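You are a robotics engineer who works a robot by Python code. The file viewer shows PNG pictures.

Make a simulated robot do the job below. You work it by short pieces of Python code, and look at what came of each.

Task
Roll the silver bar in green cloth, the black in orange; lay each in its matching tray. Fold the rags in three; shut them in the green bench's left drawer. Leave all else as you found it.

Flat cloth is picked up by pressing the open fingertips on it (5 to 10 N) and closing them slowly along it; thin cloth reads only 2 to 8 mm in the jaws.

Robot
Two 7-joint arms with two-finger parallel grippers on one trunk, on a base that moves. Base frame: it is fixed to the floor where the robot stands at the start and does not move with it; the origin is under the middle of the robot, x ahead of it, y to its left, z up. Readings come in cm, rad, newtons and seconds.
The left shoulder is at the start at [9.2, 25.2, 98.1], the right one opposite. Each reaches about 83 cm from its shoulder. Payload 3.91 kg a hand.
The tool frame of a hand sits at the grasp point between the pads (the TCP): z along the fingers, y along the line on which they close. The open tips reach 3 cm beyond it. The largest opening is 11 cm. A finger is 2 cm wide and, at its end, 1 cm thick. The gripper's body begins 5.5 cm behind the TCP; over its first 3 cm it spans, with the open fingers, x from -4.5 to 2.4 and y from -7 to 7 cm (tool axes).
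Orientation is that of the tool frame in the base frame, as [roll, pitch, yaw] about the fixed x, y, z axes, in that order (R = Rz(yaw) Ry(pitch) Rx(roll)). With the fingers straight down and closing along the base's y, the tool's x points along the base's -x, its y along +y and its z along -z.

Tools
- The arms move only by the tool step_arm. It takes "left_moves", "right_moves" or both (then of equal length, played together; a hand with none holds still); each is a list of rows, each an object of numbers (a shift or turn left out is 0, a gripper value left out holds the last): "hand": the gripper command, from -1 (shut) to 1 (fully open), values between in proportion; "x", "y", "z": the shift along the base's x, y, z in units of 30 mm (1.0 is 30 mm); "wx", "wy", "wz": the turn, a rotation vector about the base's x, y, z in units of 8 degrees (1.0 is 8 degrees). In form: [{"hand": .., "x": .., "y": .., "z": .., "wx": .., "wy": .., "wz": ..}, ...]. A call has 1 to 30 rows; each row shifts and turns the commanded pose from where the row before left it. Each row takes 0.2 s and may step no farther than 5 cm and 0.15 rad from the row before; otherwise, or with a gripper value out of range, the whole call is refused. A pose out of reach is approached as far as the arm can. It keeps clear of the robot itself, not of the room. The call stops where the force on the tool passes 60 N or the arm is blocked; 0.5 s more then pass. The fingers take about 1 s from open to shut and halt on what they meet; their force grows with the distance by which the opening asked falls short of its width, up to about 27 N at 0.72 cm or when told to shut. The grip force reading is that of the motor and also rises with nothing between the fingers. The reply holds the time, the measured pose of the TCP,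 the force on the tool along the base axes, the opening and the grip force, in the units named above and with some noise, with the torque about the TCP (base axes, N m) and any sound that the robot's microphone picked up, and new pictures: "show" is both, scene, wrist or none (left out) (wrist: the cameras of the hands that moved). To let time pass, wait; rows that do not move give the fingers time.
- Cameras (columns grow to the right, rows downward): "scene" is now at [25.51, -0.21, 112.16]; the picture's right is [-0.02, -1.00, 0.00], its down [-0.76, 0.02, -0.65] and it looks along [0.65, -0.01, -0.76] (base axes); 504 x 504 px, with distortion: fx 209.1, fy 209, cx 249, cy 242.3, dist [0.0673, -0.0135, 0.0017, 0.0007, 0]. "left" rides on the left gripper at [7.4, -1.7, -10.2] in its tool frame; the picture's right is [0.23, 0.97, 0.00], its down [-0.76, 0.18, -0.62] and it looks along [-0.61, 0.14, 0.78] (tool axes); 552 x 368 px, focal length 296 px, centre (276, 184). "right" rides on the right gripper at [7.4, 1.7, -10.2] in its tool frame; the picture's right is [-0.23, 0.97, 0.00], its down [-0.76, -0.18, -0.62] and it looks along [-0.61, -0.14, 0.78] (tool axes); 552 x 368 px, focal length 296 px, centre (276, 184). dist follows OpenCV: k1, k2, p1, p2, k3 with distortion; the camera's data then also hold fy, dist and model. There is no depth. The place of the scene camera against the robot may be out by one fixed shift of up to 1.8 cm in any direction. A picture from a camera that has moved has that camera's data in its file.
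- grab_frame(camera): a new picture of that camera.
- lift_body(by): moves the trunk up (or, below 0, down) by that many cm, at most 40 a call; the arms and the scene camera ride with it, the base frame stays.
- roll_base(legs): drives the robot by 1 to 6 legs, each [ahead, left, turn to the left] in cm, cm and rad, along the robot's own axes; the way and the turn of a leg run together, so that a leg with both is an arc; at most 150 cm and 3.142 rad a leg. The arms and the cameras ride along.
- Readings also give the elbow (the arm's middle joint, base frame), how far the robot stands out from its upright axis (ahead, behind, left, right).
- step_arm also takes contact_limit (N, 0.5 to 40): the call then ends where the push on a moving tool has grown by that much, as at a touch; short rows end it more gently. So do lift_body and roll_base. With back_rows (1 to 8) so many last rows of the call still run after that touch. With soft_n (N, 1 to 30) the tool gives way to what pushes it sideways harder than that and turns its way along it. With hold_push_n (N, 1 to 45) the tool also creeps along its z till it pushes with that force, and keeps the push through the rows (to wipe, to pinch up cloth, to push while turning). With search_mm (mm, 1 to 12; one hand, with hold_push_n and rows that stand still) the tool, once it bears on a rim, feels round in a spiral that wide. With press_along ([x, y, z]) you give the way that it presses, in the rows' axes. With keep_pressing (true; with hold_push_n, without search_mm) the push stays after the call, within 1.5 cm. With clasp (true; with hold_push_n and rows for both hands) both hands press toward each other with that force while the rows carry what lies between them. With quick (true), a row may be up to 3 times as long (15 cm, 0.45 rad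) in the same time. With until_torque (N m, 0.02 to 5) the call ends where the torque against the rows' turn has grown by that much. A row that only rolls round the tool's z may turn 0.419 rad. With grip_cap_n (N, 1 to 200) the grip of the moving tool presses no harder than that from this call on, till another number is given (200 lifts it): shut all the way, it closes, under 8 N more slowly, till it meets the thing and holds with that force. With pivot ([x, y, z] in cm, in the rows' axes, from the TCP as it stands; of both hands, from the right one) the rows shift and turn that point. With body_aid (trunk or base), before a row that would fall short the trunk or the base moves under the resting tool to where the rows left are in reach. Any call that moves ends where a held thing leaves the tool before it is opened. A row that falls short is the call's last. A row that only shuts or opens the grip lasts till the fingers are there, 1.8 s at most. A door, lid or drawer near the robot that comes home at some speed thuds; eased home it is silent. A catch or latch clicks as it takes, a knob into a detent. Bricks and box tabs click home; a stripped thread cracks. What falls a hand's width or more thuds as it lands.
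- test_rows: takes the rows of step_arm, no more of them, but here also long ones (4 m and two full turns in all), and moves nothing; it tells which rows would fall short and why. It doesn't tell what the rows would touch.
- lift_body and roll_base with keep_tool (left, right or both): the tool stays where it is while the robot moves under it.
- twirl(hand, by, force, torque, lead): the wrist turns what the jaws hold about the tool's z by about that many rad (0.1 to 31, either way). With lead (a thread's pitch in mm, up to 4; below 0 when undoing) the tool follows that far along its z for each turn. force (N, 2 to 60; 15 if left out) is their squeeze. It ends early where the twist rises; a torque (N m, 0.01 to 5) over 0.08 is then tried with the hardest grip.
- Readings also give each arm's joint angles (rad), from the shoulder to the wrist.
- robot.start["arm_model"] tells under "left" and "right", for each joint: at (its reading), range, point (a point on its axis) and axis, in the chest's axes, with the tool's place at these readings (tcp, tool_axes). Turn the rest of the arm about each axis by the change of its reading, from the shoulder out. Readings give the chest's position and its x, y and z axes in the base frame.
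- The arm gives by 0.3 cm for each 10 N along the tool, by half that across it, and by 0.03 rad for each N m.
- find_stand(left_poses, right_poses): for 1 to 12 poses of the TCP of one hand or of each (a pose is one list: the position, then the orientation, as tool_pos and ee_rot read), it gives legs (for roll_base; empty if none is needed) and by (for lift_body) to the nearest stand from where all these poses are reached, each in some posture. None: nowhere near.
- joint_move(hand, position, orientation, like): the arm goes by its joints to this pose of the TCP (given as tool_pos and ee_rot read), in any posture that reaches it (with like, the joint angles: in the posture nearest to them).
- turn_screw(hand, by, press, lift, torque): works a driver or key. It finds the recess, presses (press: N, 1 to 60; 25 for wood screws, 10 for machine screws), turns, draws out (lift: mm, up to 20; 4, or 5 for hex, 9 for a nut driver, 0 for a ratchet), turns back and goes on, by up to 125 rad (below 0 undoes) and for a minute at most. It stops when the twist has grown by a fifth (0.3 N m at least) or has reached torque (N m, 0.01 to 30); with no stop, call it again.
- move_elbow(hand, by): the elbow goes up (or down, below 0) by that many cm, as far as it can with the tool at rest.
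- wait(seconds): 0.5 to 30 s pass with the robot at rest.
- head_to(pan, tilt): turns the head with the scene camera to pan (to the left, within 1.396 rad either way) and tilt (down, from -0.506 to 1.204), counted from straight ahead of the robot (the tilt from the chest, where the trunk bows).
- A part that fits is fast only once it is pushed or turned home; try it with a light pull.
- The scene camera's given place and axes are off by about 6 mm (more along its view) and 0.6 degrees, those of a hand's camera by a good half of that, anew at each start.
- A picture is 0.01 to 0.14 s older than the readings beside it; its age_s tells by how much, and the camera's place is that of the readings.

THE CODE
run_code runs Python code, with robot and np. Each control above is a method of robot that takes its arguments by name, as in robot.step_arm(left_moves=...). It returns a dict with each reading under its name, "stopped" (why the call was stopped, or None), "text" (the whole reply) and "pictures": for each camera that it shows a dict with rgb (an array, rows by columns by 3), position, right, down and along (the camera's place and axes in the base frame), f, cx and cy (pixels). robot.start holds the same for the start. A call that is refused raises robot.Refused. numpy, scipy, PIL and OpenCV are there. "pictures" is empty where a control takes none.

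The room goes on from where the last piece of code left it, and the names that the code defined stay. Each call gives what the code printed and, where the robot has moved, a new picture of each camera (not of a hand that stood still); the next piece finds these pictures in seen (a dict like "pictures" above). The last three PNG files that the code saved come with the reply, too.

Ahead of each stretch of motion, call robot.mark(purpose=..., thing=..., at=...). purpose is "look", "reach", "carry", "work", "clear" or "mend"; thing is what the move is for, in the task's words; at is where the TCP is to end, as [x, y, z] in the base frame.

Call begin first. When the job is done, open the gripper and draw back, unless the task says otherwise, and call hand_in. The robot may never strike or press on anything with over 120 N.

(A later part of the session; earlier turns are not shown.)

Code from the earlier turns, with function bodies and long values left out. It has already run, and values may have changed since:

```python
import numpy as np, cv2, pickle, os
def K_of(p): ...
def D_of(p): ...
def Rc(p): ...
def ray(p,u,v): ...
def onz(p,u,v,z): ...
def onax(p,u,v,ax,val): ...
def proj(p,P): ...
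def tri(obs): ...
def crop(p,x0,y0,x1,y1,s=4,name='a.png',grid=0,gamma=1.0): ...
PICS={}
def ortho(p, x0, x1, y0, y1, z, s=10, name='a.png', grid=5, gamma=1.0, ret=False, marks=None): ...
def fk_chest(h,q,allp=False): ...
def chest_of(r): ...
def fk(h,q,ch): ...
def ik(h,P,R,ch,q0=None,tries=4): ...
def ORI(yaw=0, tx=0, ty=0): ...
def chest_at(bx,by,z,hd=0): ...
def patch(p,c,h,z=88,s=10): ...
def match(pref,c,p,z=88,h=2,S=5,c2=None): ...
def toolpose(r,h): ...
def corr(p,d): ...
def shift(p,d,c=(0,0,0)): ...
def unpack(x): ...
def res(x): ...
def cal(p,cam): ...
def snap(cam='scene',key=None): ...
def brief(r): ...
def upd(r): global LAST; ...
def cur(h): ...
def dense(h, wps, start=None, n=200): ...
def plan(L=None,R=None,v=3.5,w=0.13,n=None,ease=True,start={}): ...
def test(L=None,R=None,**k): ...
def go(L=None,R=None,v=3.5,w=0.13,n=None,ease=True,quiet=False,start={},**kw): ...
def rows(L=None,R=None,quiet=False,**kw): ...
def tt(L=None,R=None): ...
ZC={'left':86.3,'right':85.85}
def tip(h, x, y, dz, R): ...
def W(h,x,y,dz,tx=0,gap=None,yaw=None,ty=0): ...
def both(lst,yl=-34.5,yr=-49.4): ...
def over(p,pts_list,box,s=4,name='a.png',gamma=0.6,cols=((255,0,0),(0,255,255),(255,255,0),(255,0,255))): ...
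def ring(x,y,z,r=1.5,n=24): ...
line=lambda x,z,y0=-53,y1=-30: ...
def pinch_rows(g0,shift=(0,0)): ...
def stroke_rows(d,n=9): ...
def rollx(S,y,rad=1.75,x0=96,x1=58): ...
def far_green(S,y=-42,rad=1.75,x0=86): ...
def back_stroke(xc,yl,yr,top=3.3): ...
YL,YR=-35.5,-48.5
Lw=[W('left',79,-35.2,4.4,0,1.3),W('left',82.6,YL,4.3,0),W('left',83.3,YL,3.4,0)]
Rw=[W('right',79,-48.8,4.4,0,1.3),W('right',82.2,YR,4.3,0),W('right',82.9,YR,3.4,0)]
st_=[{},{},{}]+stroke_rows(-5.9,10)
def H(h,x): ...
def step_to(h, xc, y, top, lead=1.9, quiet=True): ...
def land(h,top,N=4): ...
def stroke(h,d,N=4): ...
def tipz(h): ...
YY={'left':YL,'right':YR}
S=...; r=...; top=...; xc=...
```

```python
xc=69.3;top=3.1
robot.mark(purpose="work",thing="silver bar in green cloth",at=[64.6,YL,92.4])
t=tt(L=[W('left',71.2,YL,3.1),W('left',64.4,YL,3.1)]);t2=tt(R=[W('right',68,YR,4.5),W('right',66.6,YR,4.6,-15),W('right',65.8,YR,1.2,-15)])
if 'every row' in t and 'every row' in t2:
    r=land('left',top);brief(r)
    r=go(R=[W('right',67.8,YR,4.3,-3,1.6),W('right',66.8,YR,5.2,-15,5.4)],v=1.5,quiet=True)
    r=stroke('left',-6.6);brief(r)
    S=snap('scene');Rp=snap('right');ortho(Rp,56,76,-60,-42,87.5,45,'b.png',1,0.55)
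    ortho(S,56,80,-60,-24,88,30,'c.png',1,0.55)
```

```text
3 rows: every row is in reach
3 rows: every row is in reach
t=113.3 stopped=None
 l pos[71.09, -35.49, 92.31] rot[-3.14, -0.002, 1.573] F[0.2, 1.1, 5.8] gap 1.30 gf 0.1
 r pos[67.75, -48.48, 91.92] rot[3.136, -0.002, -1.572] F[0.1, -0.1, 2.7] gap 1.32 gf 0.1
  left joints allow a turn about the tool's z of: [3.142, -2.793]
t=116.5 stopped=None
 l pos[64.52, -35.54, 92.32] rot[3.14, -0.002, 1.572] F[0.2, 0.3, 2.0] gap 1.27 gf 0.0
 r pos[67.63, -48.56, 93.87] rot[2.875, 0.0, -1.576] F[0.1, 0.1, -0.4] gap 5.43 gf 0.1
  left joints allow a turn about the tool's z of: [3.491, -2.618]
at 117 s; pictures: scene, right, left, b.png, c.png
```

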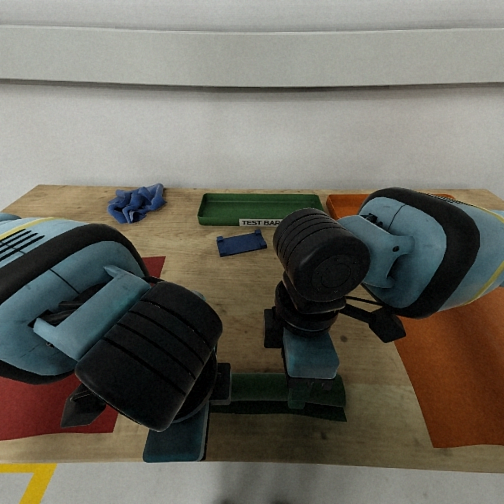

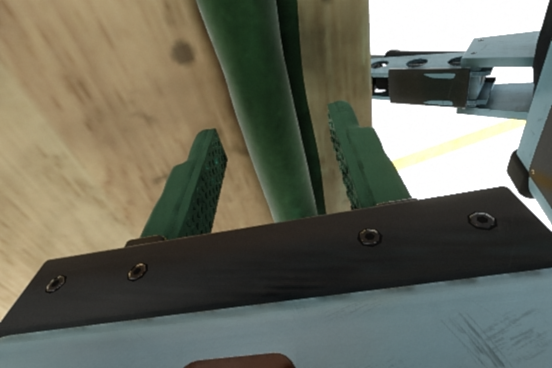

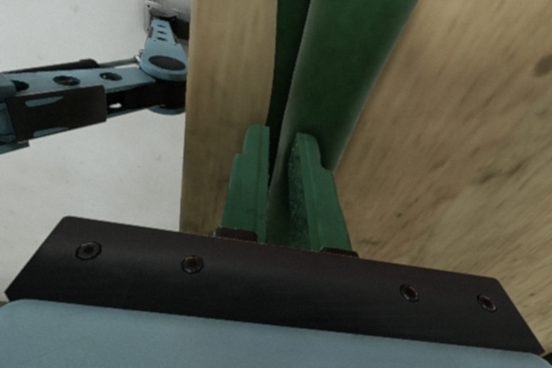

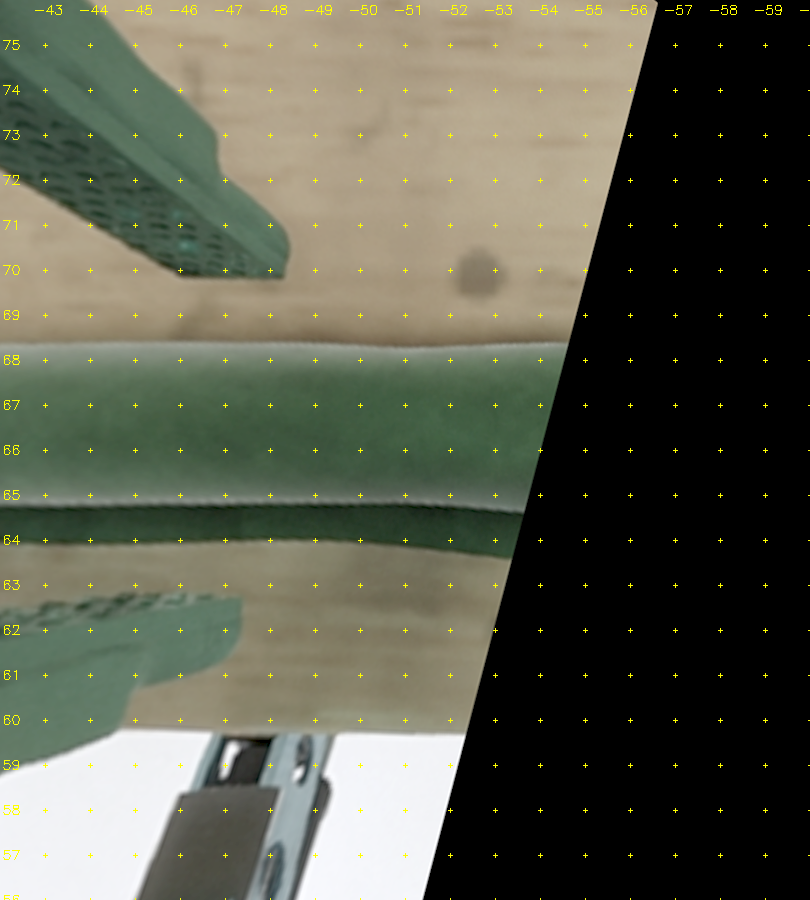

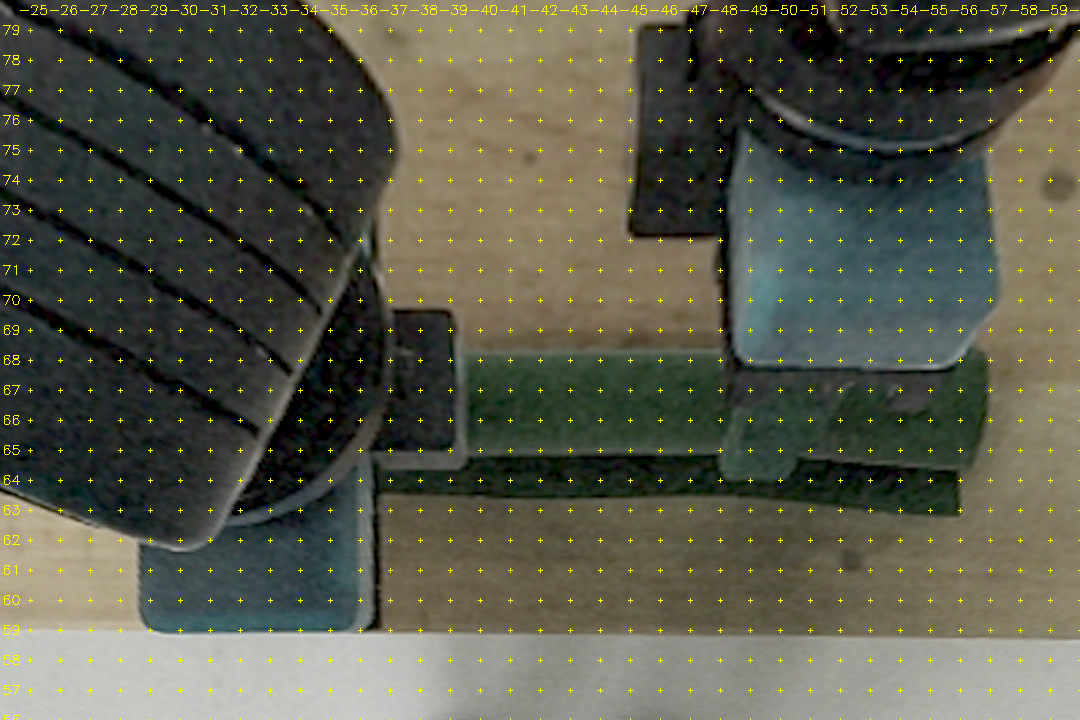

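```python
def Wc(h,xc,y,zc,tx,gap=None,past=0.7):
    # jaws round a roll whose axis is at (xc, zc above the cloth level)
    a=np.radians(tx);return W(h,xc+past*np.sin(a),y,zc-past*np.cos(a),tx,gap)
xc=66.55
robot.mark(purpose="reach",thing="silver bar in green cloth",at=[67.2,YR,89.8])
r=go(R=[W('right',67.2,YR,4.2,-17,5.0),Wc('right',xc,YR,1.65,-17,4.8,0.55)],v=1.3,quiet=True)
r=rows(R=[dict(gap=0)]);
if r['right_finger_gap']>2.8:
    r=go(L=[W('left',65.2,YL,4.4,-3,1.6),W('left',67.5,YL,5.3,-17,5.0),Wc('left',xc,YL,1.65,-17,4.8,0.55)],v=1.4,quiet=True)
    r=rows(L=[dict(gap=0)])
S=snap('scene');ortho(S,56,80,-60,-24,88,30,'c.png',1,0.55)
```

```text
t=118.9 stopped=None
 l pos[64.5, -35.55, 92.3] rot[3.14, -0.002, 1.572] F[-0.1, 0.6, 3.6] gap 1.27 gf 0.0
 r pos[67.18, -48.44, 89.8] rot[2.852, 0.002, -1.569] F[0.3, 0.5, 0.1] gap 3.24 gf 26.7
  right joints allow a turn about the tool's z of: [2.793, -3.142]
t=122.3 stopped=None
 l pos[67.37, -35.44, 90.21] rot[-2.843, 0.004, 1.576] F[2.8, -0.2, -0.2] gap 3.24 gf 26.9
 r pos[67.17, -48.44, 89.8] rot[2.85, 0.002, -1.566] F[-1.2, 0.3, 0.7] gap 3.24 gf 26.7
  left joints allow a turn about the tool's z of: [3.142, -3.665]
at 122 s; pictures: scene, right, left, c.png
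```

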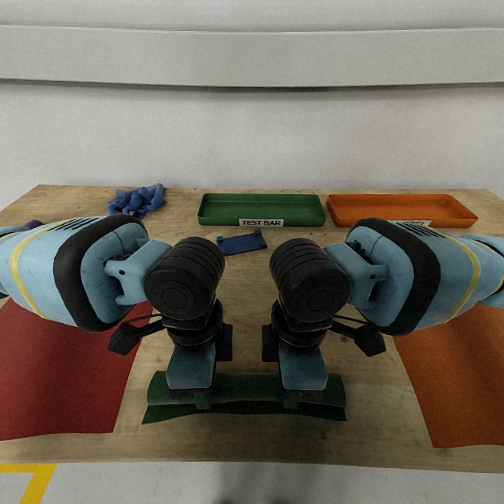

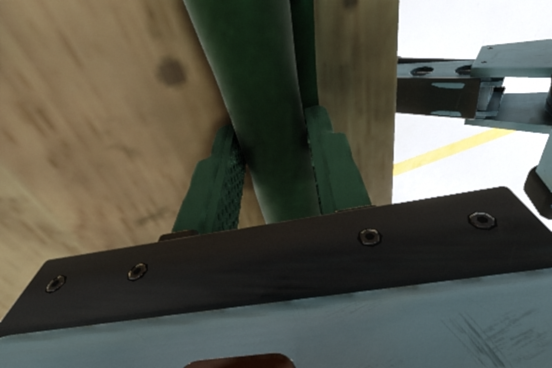

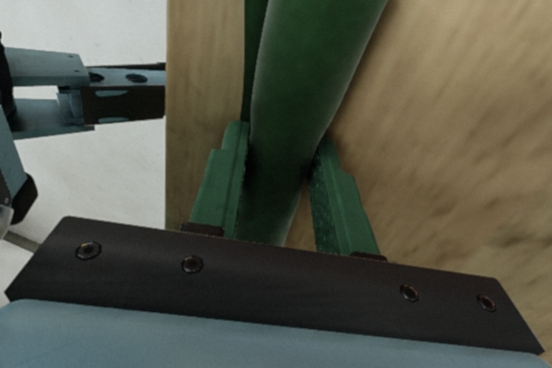

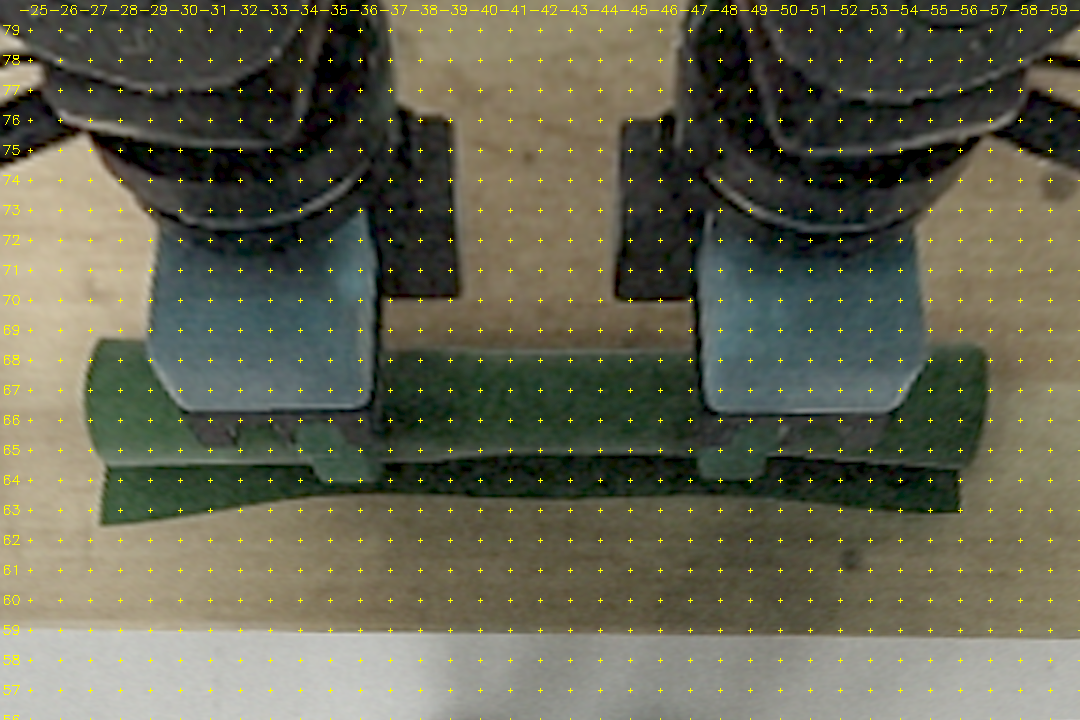

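```python
def both_c(lst,yl,yr,past=0.55):
    return dict(L=[Wc('left',a[0]+OX['left'],yl,a[1],a[2],None,past) for a in lst],R=[Wc('right',a[0]+OX['right'],yr,a[1],a[2],None,past) for a in lst])
def centre(h,past=.55):
    P,R=cur(h);return P+(3-past)*R[:,2]
cl,cr=centre('left'),centre('right');print(cl,cr)
OX={'left':(cl[0]-cr[0])/2,'right':-(cl[0]-cr[0])/2}
robot.mark(purpose="carry",thing="silver bar in green cloth",at=[115,-52,90.2])
B=both_c([(67.5,5,-15),(76,9.5,-7),(92,10.5,5)],cl[1],cr[1])
if 'every row' in tt(**B):
    r=go(**B,v=3)
    r=upd(robot.roll_base(legs=[[7,-3.5,0.006]]));brief(r);print(r['robot x, y, heading'])
    S=snap('scene');ortho(S,90,128,-72,-20,86.2,25,'c.png',2,0.7)
```

```text
[ 66.65 -35.45  87.87] [ 66.47 -48.44  87.45]
7 rows: every row is in reach
t=125.0 stopped=None
 l pos[91.85, -35.63, 99.37] rot[3.063, 0.0, 1.571] F[1.0, -3.8, -5.0] gap 3.24 gf 26.6
 r pos[91.85, -48.35, 98.83] rot[-3.06, 0.003, -1.567] F[-0.9, 4.2, -5.6] gap 3.24 gf 26.7
  left joints allow a turn about the tool's z of: [2.618, -3.316]
  right joints allow a turn about the tool's z of: [3.491, -2.618]
t=128.1 stopped=None
 l pos[98.92, -38.78, 99.25] rot[3.064, 0.0, 1.576] F[1.6, -4.5, -5.1] gap 3.24 gf 26.7
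 r pos[98.97, -51.51, 98.72] rot[-3.061, 0.003, -1.562] F[-0.7, 4.8, -5.8] gap 3.24 gf 27.3
[44.37, -45.83, 0.005]
at 128 s; pictures: scene, right, left, c.png
```

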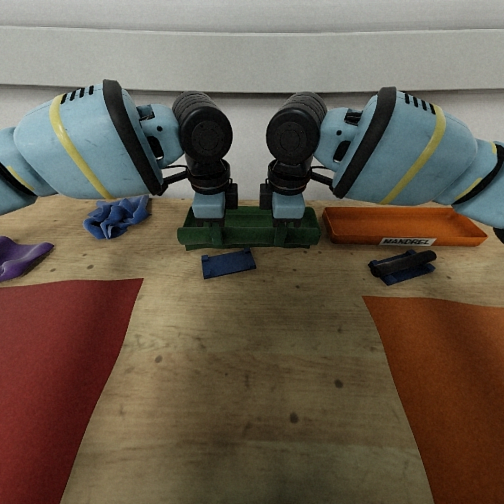

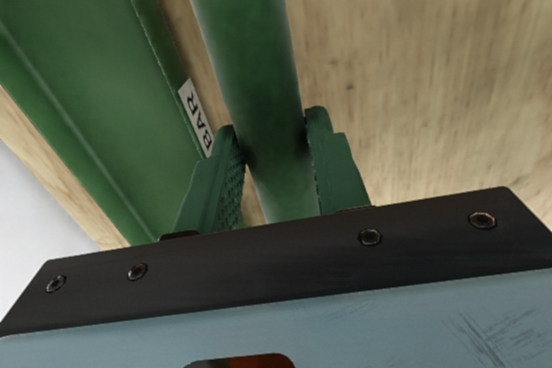

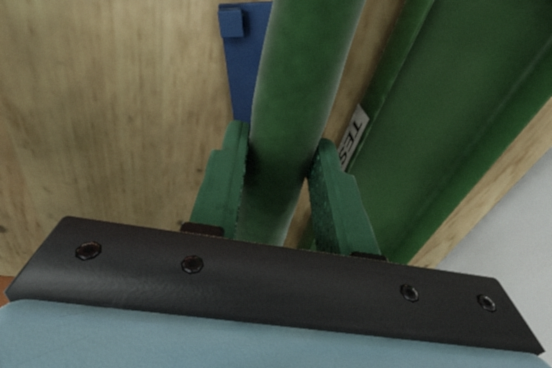

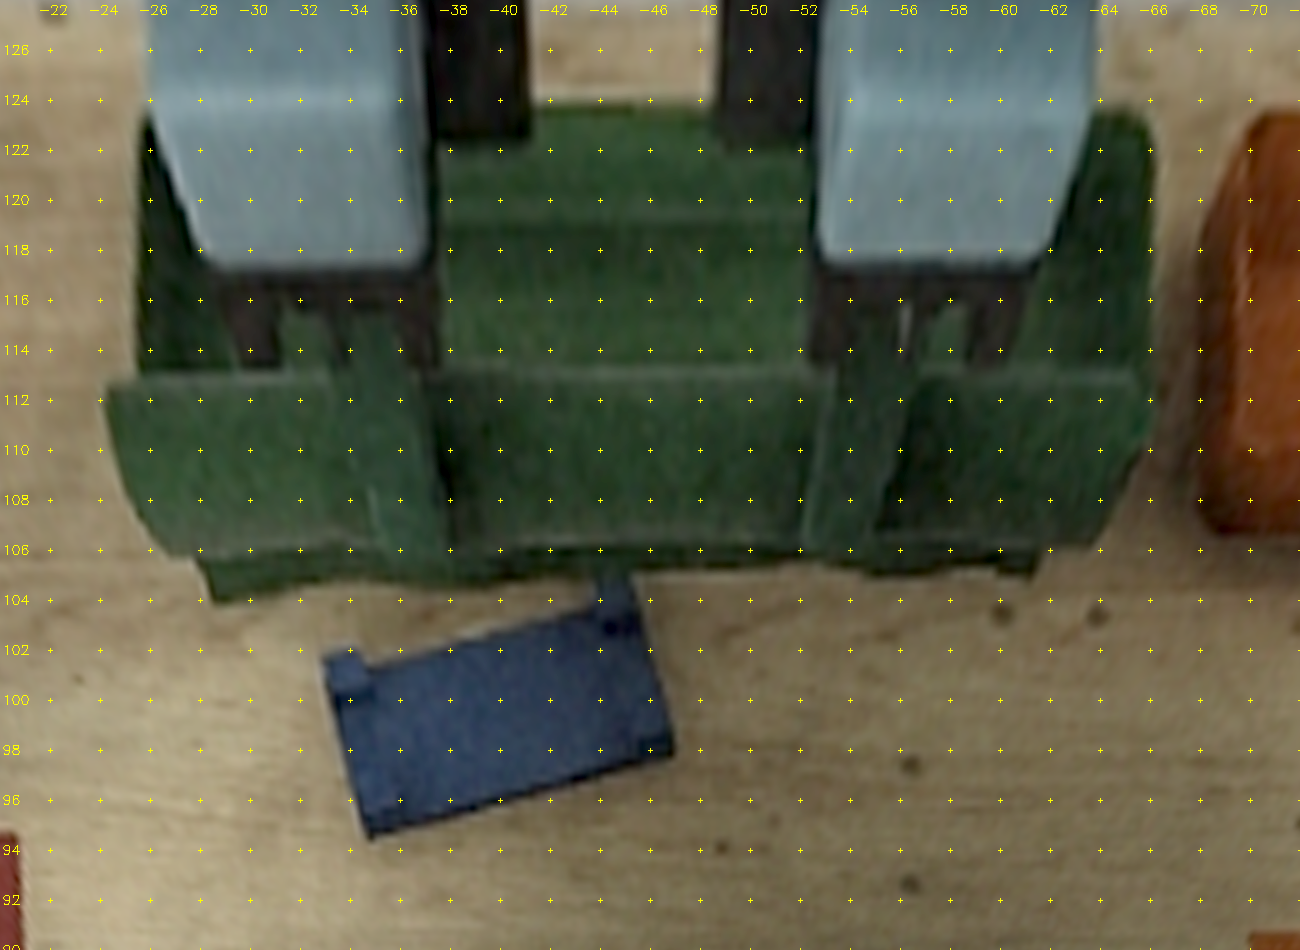

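```python
cl,cr=centre('left'),centre('right');print(cl,cr)
OX={'left':(cl[0]-cr[0])/2,'right':-(cl[0]-cr[0])/2}
B=both_c([(109,9.8,13),(111.2,6.3,15),(113.6,3.9,15),(115.2,2.7,15)],cl[1]-.3,cr[1]-.3)
if 'every row' in tt(**B):
    r=go(**B,v=2)
    dn=[dict(z=-.25,x=.1)]*6
    r=rows(L=dn,R=dn,contact_limit=4)
    S=snap('scene');ortho(S,100,128,-72,-20,86.4,25,'c.png',2,0.6)
```

```text
[ 99.11 -38.78  96.81] [ 99.17 -51.5   96.28]
5 rows: every row is in reach
t=131.9 stopped=None
 l pos[114.35, -39.17, 91.52] rot[2.88, 0.003, 1.569] F[-0.2, -3.0, -5.2] gap 3.24 gf 26.1
 r pos[114.45, -51.67, 90.99] rot[-2.878, 0.002, -1.569] F[0.4, 3.4, -5.4] gap 3.24 gf 26.9
  left joints allow a turn about the tool's z of: [2.094, -3.84]
  right joints allow a turn about the tool's z of: [3.84, -2.094]
t=133.5 stopped=stopped in row 5 (left hand): the force on the tool changed by as much as was asked; the commanded pose now lies on the row's line, as far along as the tool got
 l pos[114.69, -39.17, 90.78] rot[2.882, 0.007, 1.569] F[0.4, -2.5, -4.2] gap 3.24 gf 26.5
 r pos[114.79, -51.67, 90.36] rot[-2.876, 0.003, -1.565] F[0.3, 2.8, -3.8] gap 3.24 gf 26.8
  left joints allow a turn about the tool's z of: [2.094, -3.84]
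  right joints allow a turn about the tool's z of: [4.014, -2.094]
at 134 s; pictures: scene, right, left, c.png
```

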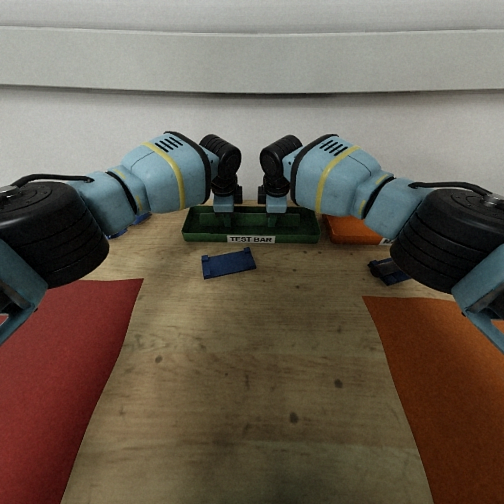

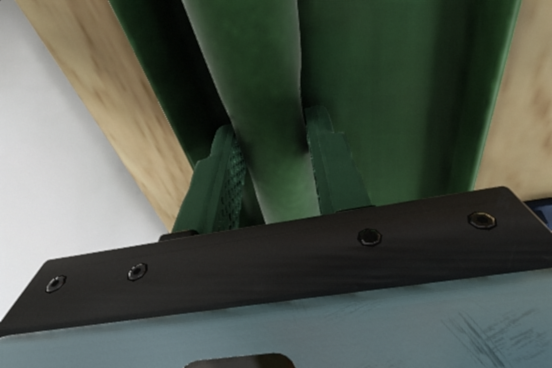

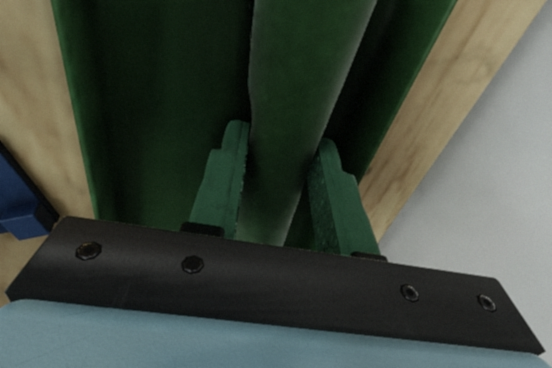

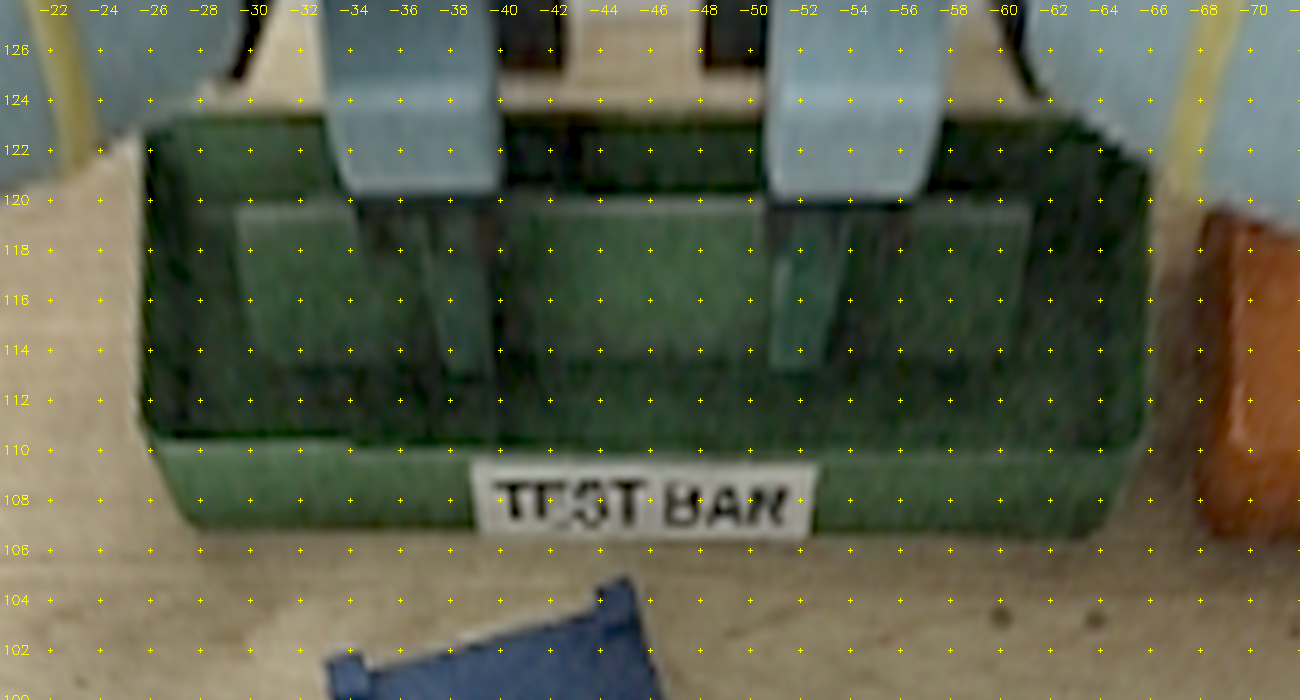

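```python
r=rows(L=[dict(z=-.14),{}],R=[dict(z=-.14),{}])
robot.mark(purpose="clear",thing="silver bar in green cloth",at=[100,-52,101])
op=[dict(gap=3.7),{},dict(gap=4.5),{},{}]
r=rows(L=op,R=op)
Lp=snap('left');Rp=snap('right')
crop(Lp,160,0,440,250,3,'a.png',20,0.45);crop(Rp,130,0,410,250,3,'b.png',20,0.45)
```

```text
t=134.0 stopped=None
 l pos[114.72, -39.18, 90.74] rot[2.88, 0.007, 1.567] F[-0.6, -2.4, -1.7] gap 3.24 gf 27.4
 r pos[114.78, -51.69, 90.34] rot[-2.874, 0.003, -1.567] F[0.7, 2.9, -2.3] gap 3.24 gf 27.4
  left joints allow a turn about the tool's z of: [2.094, -3.84]
  right joints allow a turn about the tool's z of: [4.014, -2.094]
t=141.1 stopped=None
 l pos[114.73, -39.17, 90.78] rot[2.882, 0.009, 1.569] F[-0.1, 0.2, -0.1] gap 4.54 gf 0.0
 r pos[114.85, -51.67, 90.4] rot[-2.877, 0.002, -1.565] F[0.3, 0.4, -0.4] gap 4.54 gf 0.1
  left joints allow a turn about the tool's z of: [2.094, -3.84]
  right joints allow a turn about the tool's z of: [4.014, -2.094]
at 141 s; pictures: scene, right, left, a.png, b.png
```

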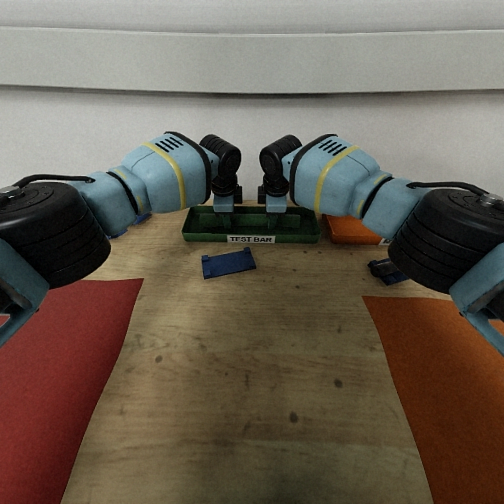

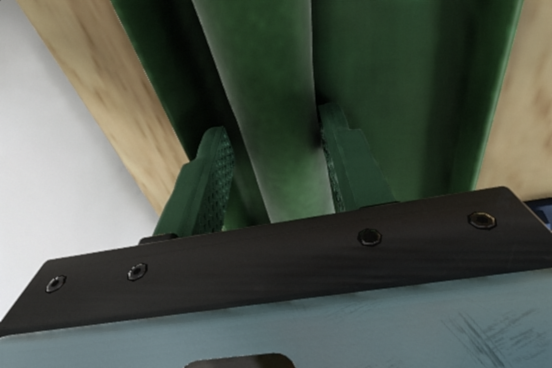

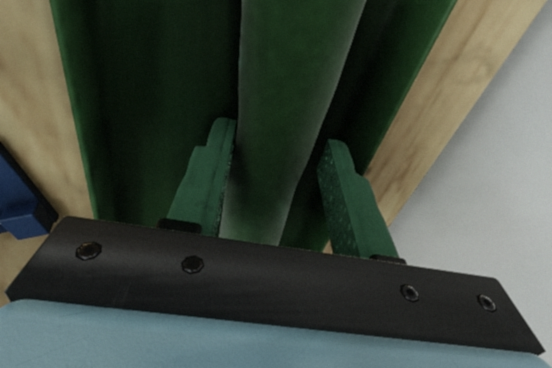

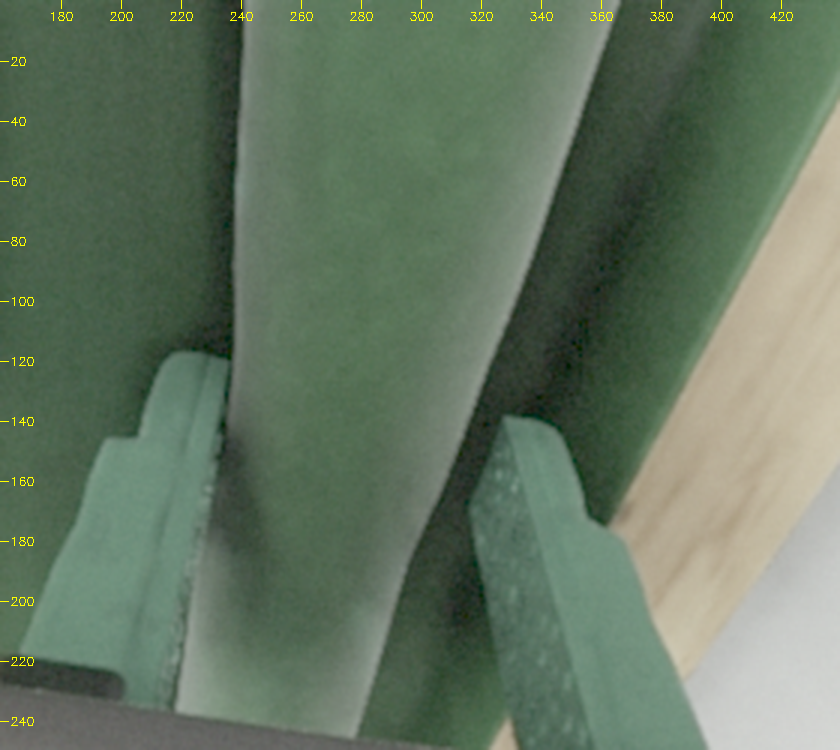

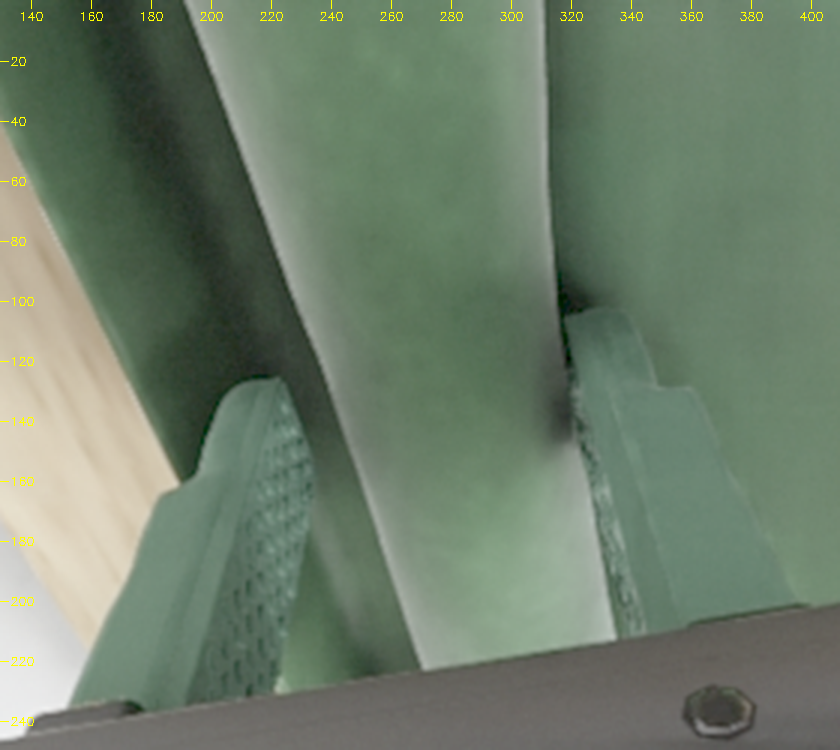

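```python
e=[dict(x=-.25,z=.08),dict(x=-.25,z=.15),dict(x=-.25,z=.7)]
r=rows(L=e,R=e,quiet=True)
r=go(L=[W('left',112.8,-39,7,15),W('left',100,-33,13,5,3)],R=[W('right',112.8,-52,7,15),W('right',97,-54,13,3,5.5)],v=3)
S=snap('scene');ortho(S,100,128,-72,-20,86.4,25,'c.png',2,0.6)
Lp=snap('left');Rp=snap('right')
```

```text
t=144.4 stopped=None
 l pos[99.74, -33.02, 102.33] rot[3.049, 0.004, 1.571] F[0.4, 0.0, 0.0] gap 3.16 gf 0.0
 r pos[96.78, -53.94, 101.9] rot[-3.086, 0.0, -1.578] F[0.3, 0.2, -0.4] gap 5.43 gf 0.0
  left joints allow a turn about the tool's z of: [2.443, -3.491]
  right joints allow a turn about the tool's z of: [3.316, -2.618]
at 144 s; pictures: scene, right, left, c.png
```

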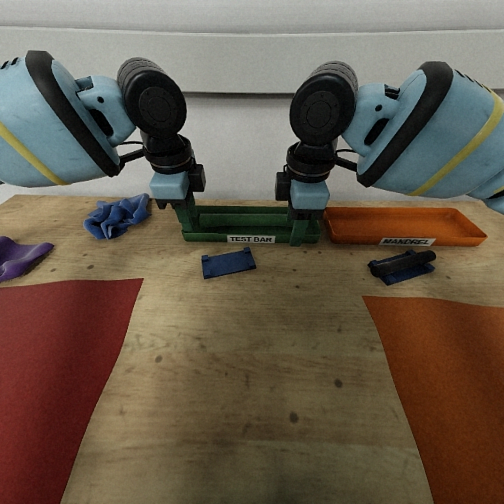

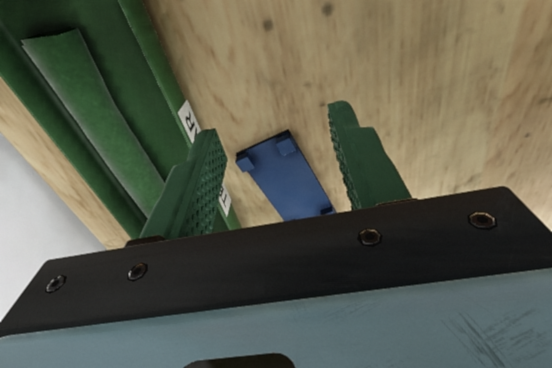

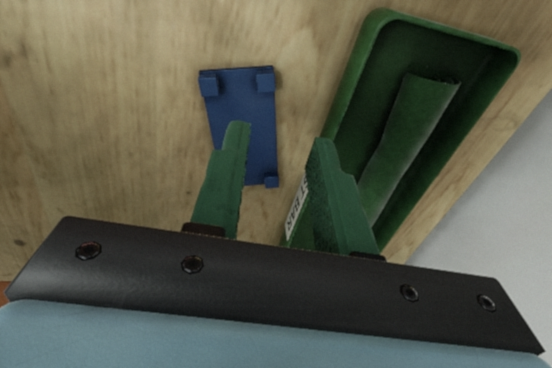

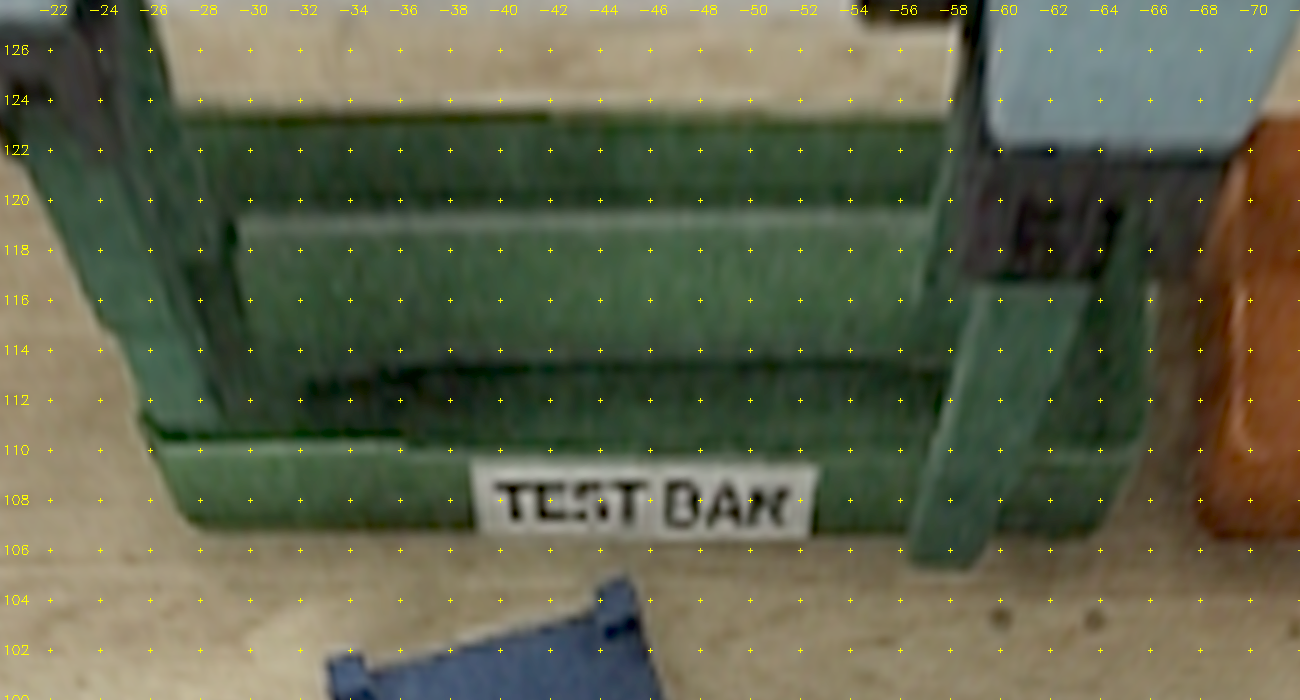

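```python
crop(Lp,330,0,540,240,4,'a.png',20,0.45);crop(Rp,0,0,210,240,4,'b.png',20,0.45)
PICS['s11']=S
ortho(S,56,126,-112,-60,86.2,15,'c.png',5,0.8)
```

```text
at 144 s; pictures: a.png, b.png, c.png
```

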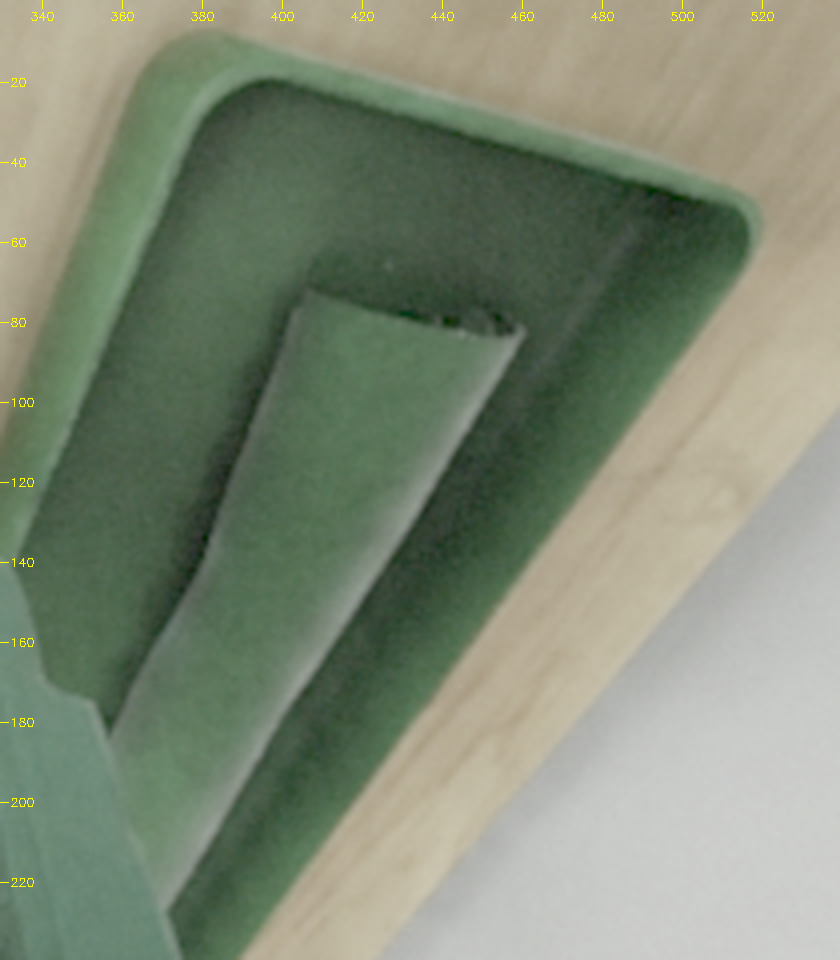

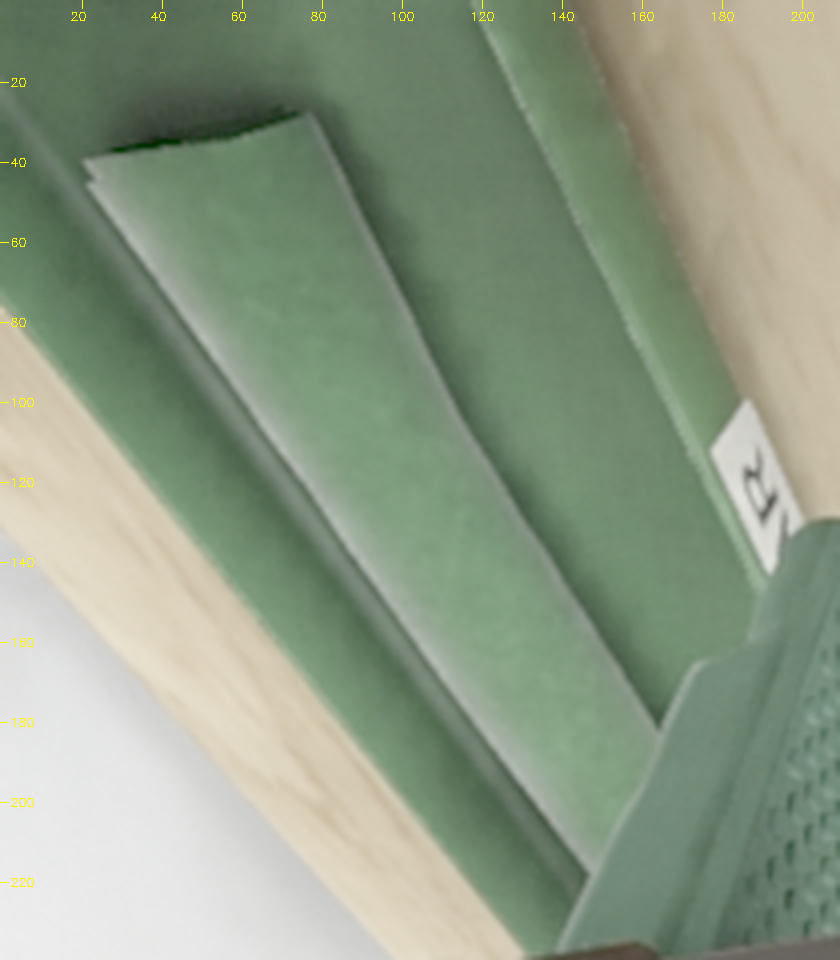

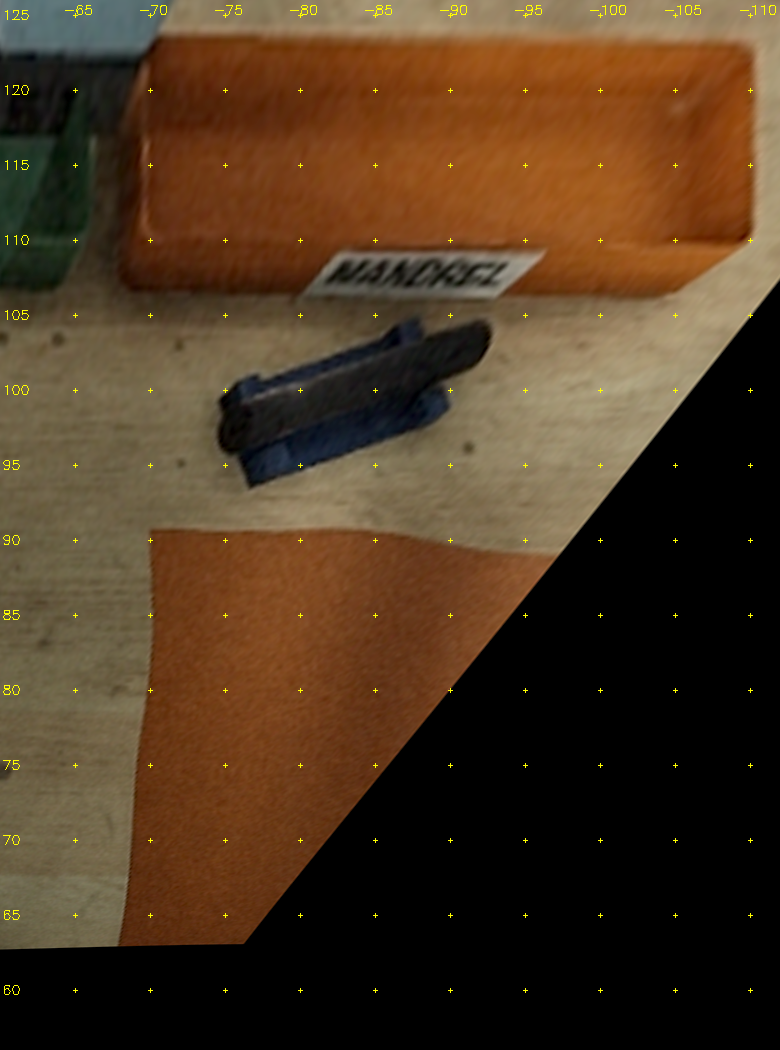

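```python
robot.mark(purpose="reach",thing="black bar",at=[98.5,-82,90])
r=upd(robot.roll_base(legs=[[-7.3,-38,-0.005]]));brief(r);print(r['robot x, y, heading'])
S=snap('scene','s12');Lp=snap('left');Rp=snap('right')
ortho(S,56,126,-112,-60,86.2,15,'c.png',5,0.8)
ortho(Lp,88,108,-96,-68,87.8,35,'a.png',1,0.6);ortho(Rp,88,108,-96,-68,87.4,35,'b.png',1,0.6)
```

```text
t=148.4 stopped=None
 l pos[92.74, -71.69, 102.29] rot[3.051, 0.003, 1.567] F[-0.2, 0.4, 0.1] gap 3.16 gf 0.0
 r pos[89.72, -92.65, 101.86] rot[-3.087, 0.0, -1.58] F[0.3, 0.3, -0.4] gap 5.43 gf 0.1
[37.9, -84.36, 0.007]
at 148 s; pictures: scene, right, left, c.png, a.png, b.png
```

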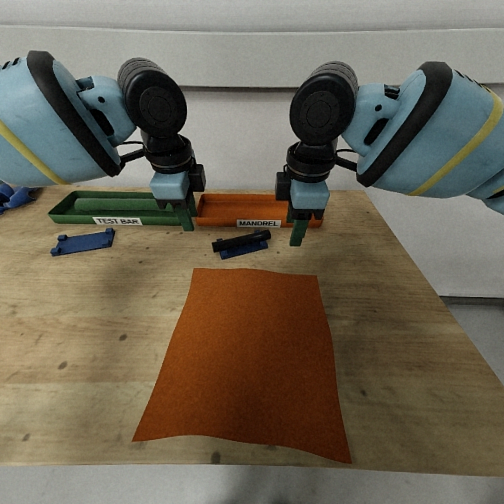

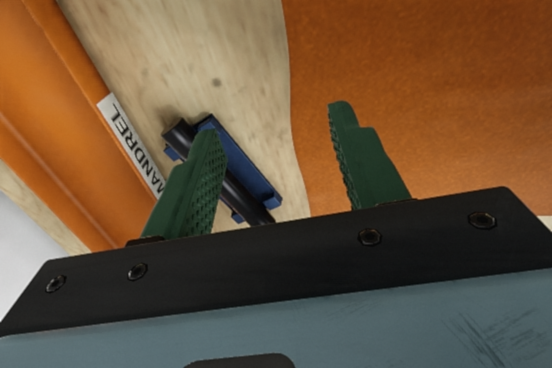

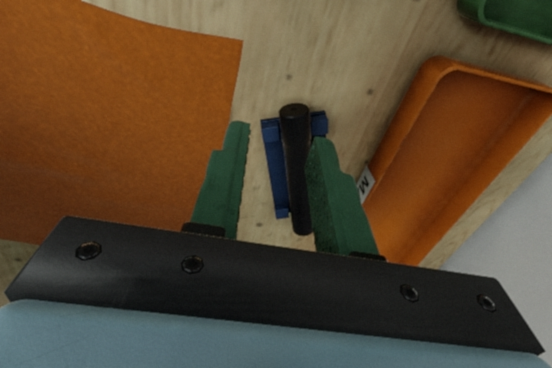

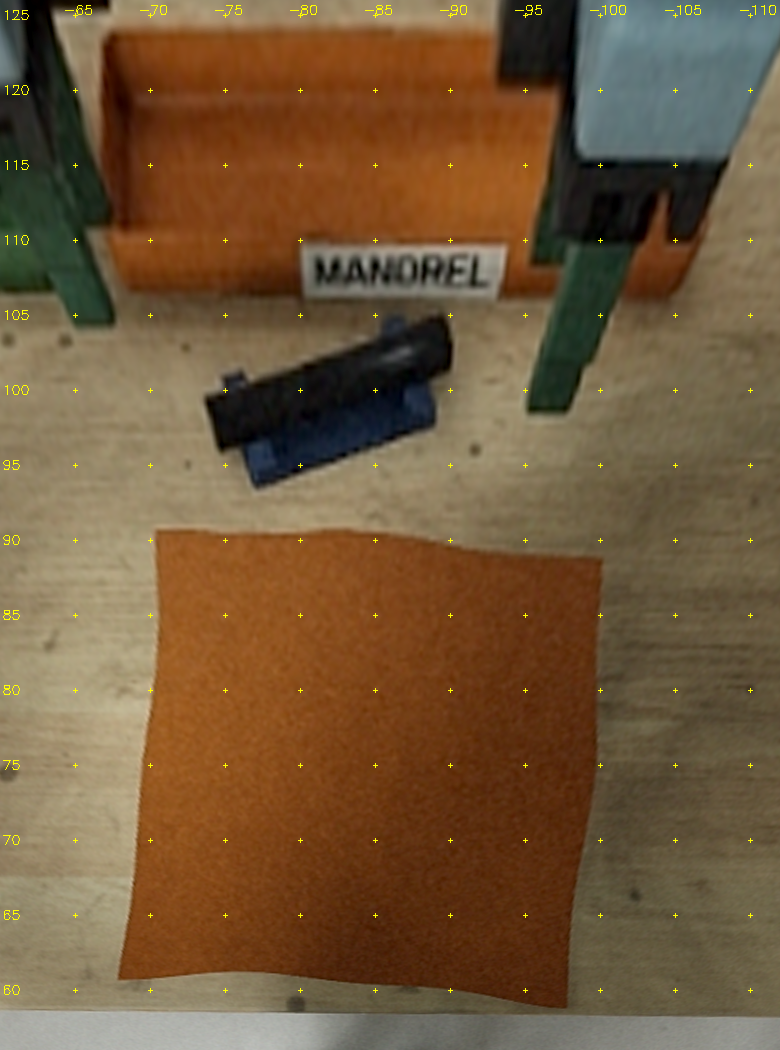

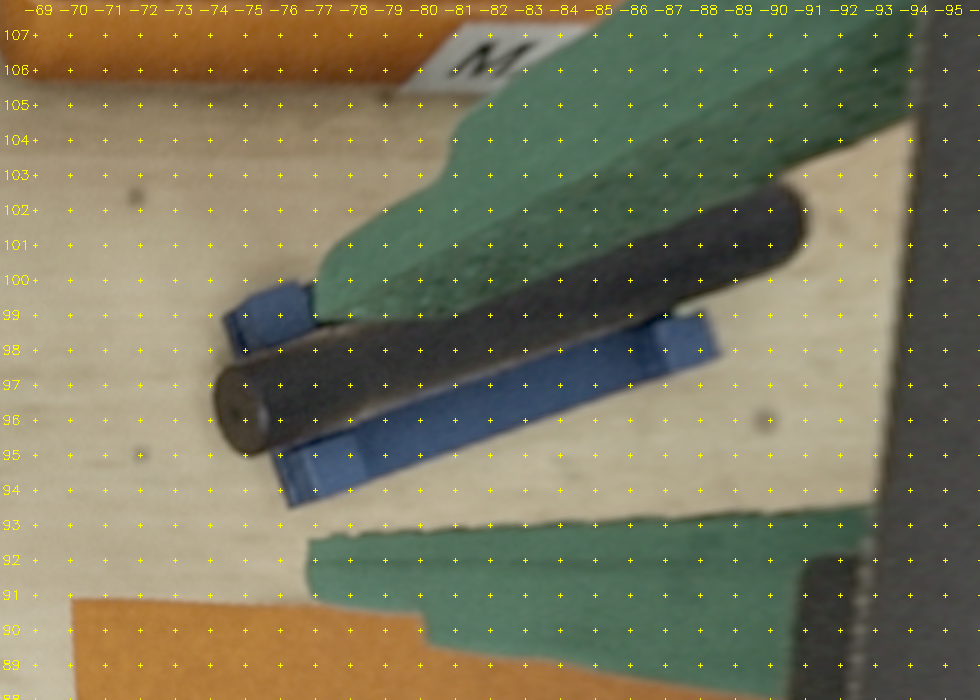

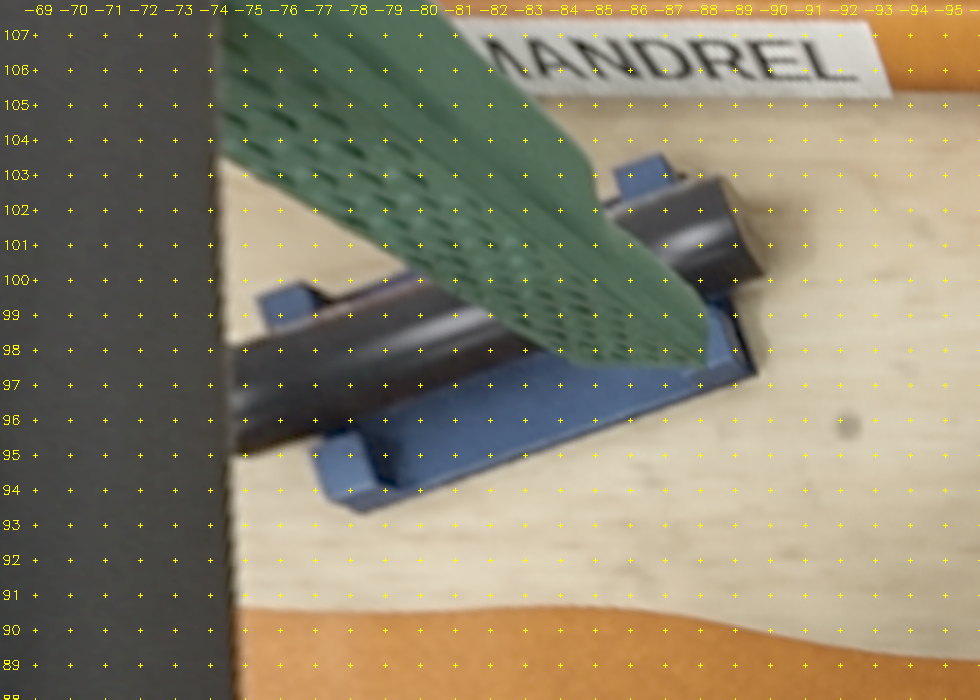

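```python
Lw=[W('left',90,-67,11,2),W('left',88,-65,9.5,0,2.6)]
Rw=[([97,-85,98],ORI(104),5),([98.8,-82.2,93.5],ORI(109.6),4.6)]
if 'every row' in tt(Lw,Rw+[([98.85,-82.2,89.6],)]):
    r=go(L=Lw,R=Rw,v=3)
    Rp=snap('right');ortho(Rp,92,106,-92,-72,87.5,50,'b.png',1,0.6)
```

```text
5 rows: every row is in reach
t=150.6 stopped=None
 l pos[87.95, -65.18, 98.8] rot[3.138, -0.002, 1.567] F[-0.1, -0.1, 0.1] gap 2.57 gf 0.0
 r pos[98.77, -82.32, 93.51] rot[3.14, 0.002, -1.229] F[0.2, 0.2, -0.3] gap 4.54 gf 0.0
  left joints allow a turn about the tool's z of: [2.443, -3.491]
  right joints allow a turn about the tool's z of: [4.014, -1.92]
at 151 s; pictures: scene, right, left, b.png
```

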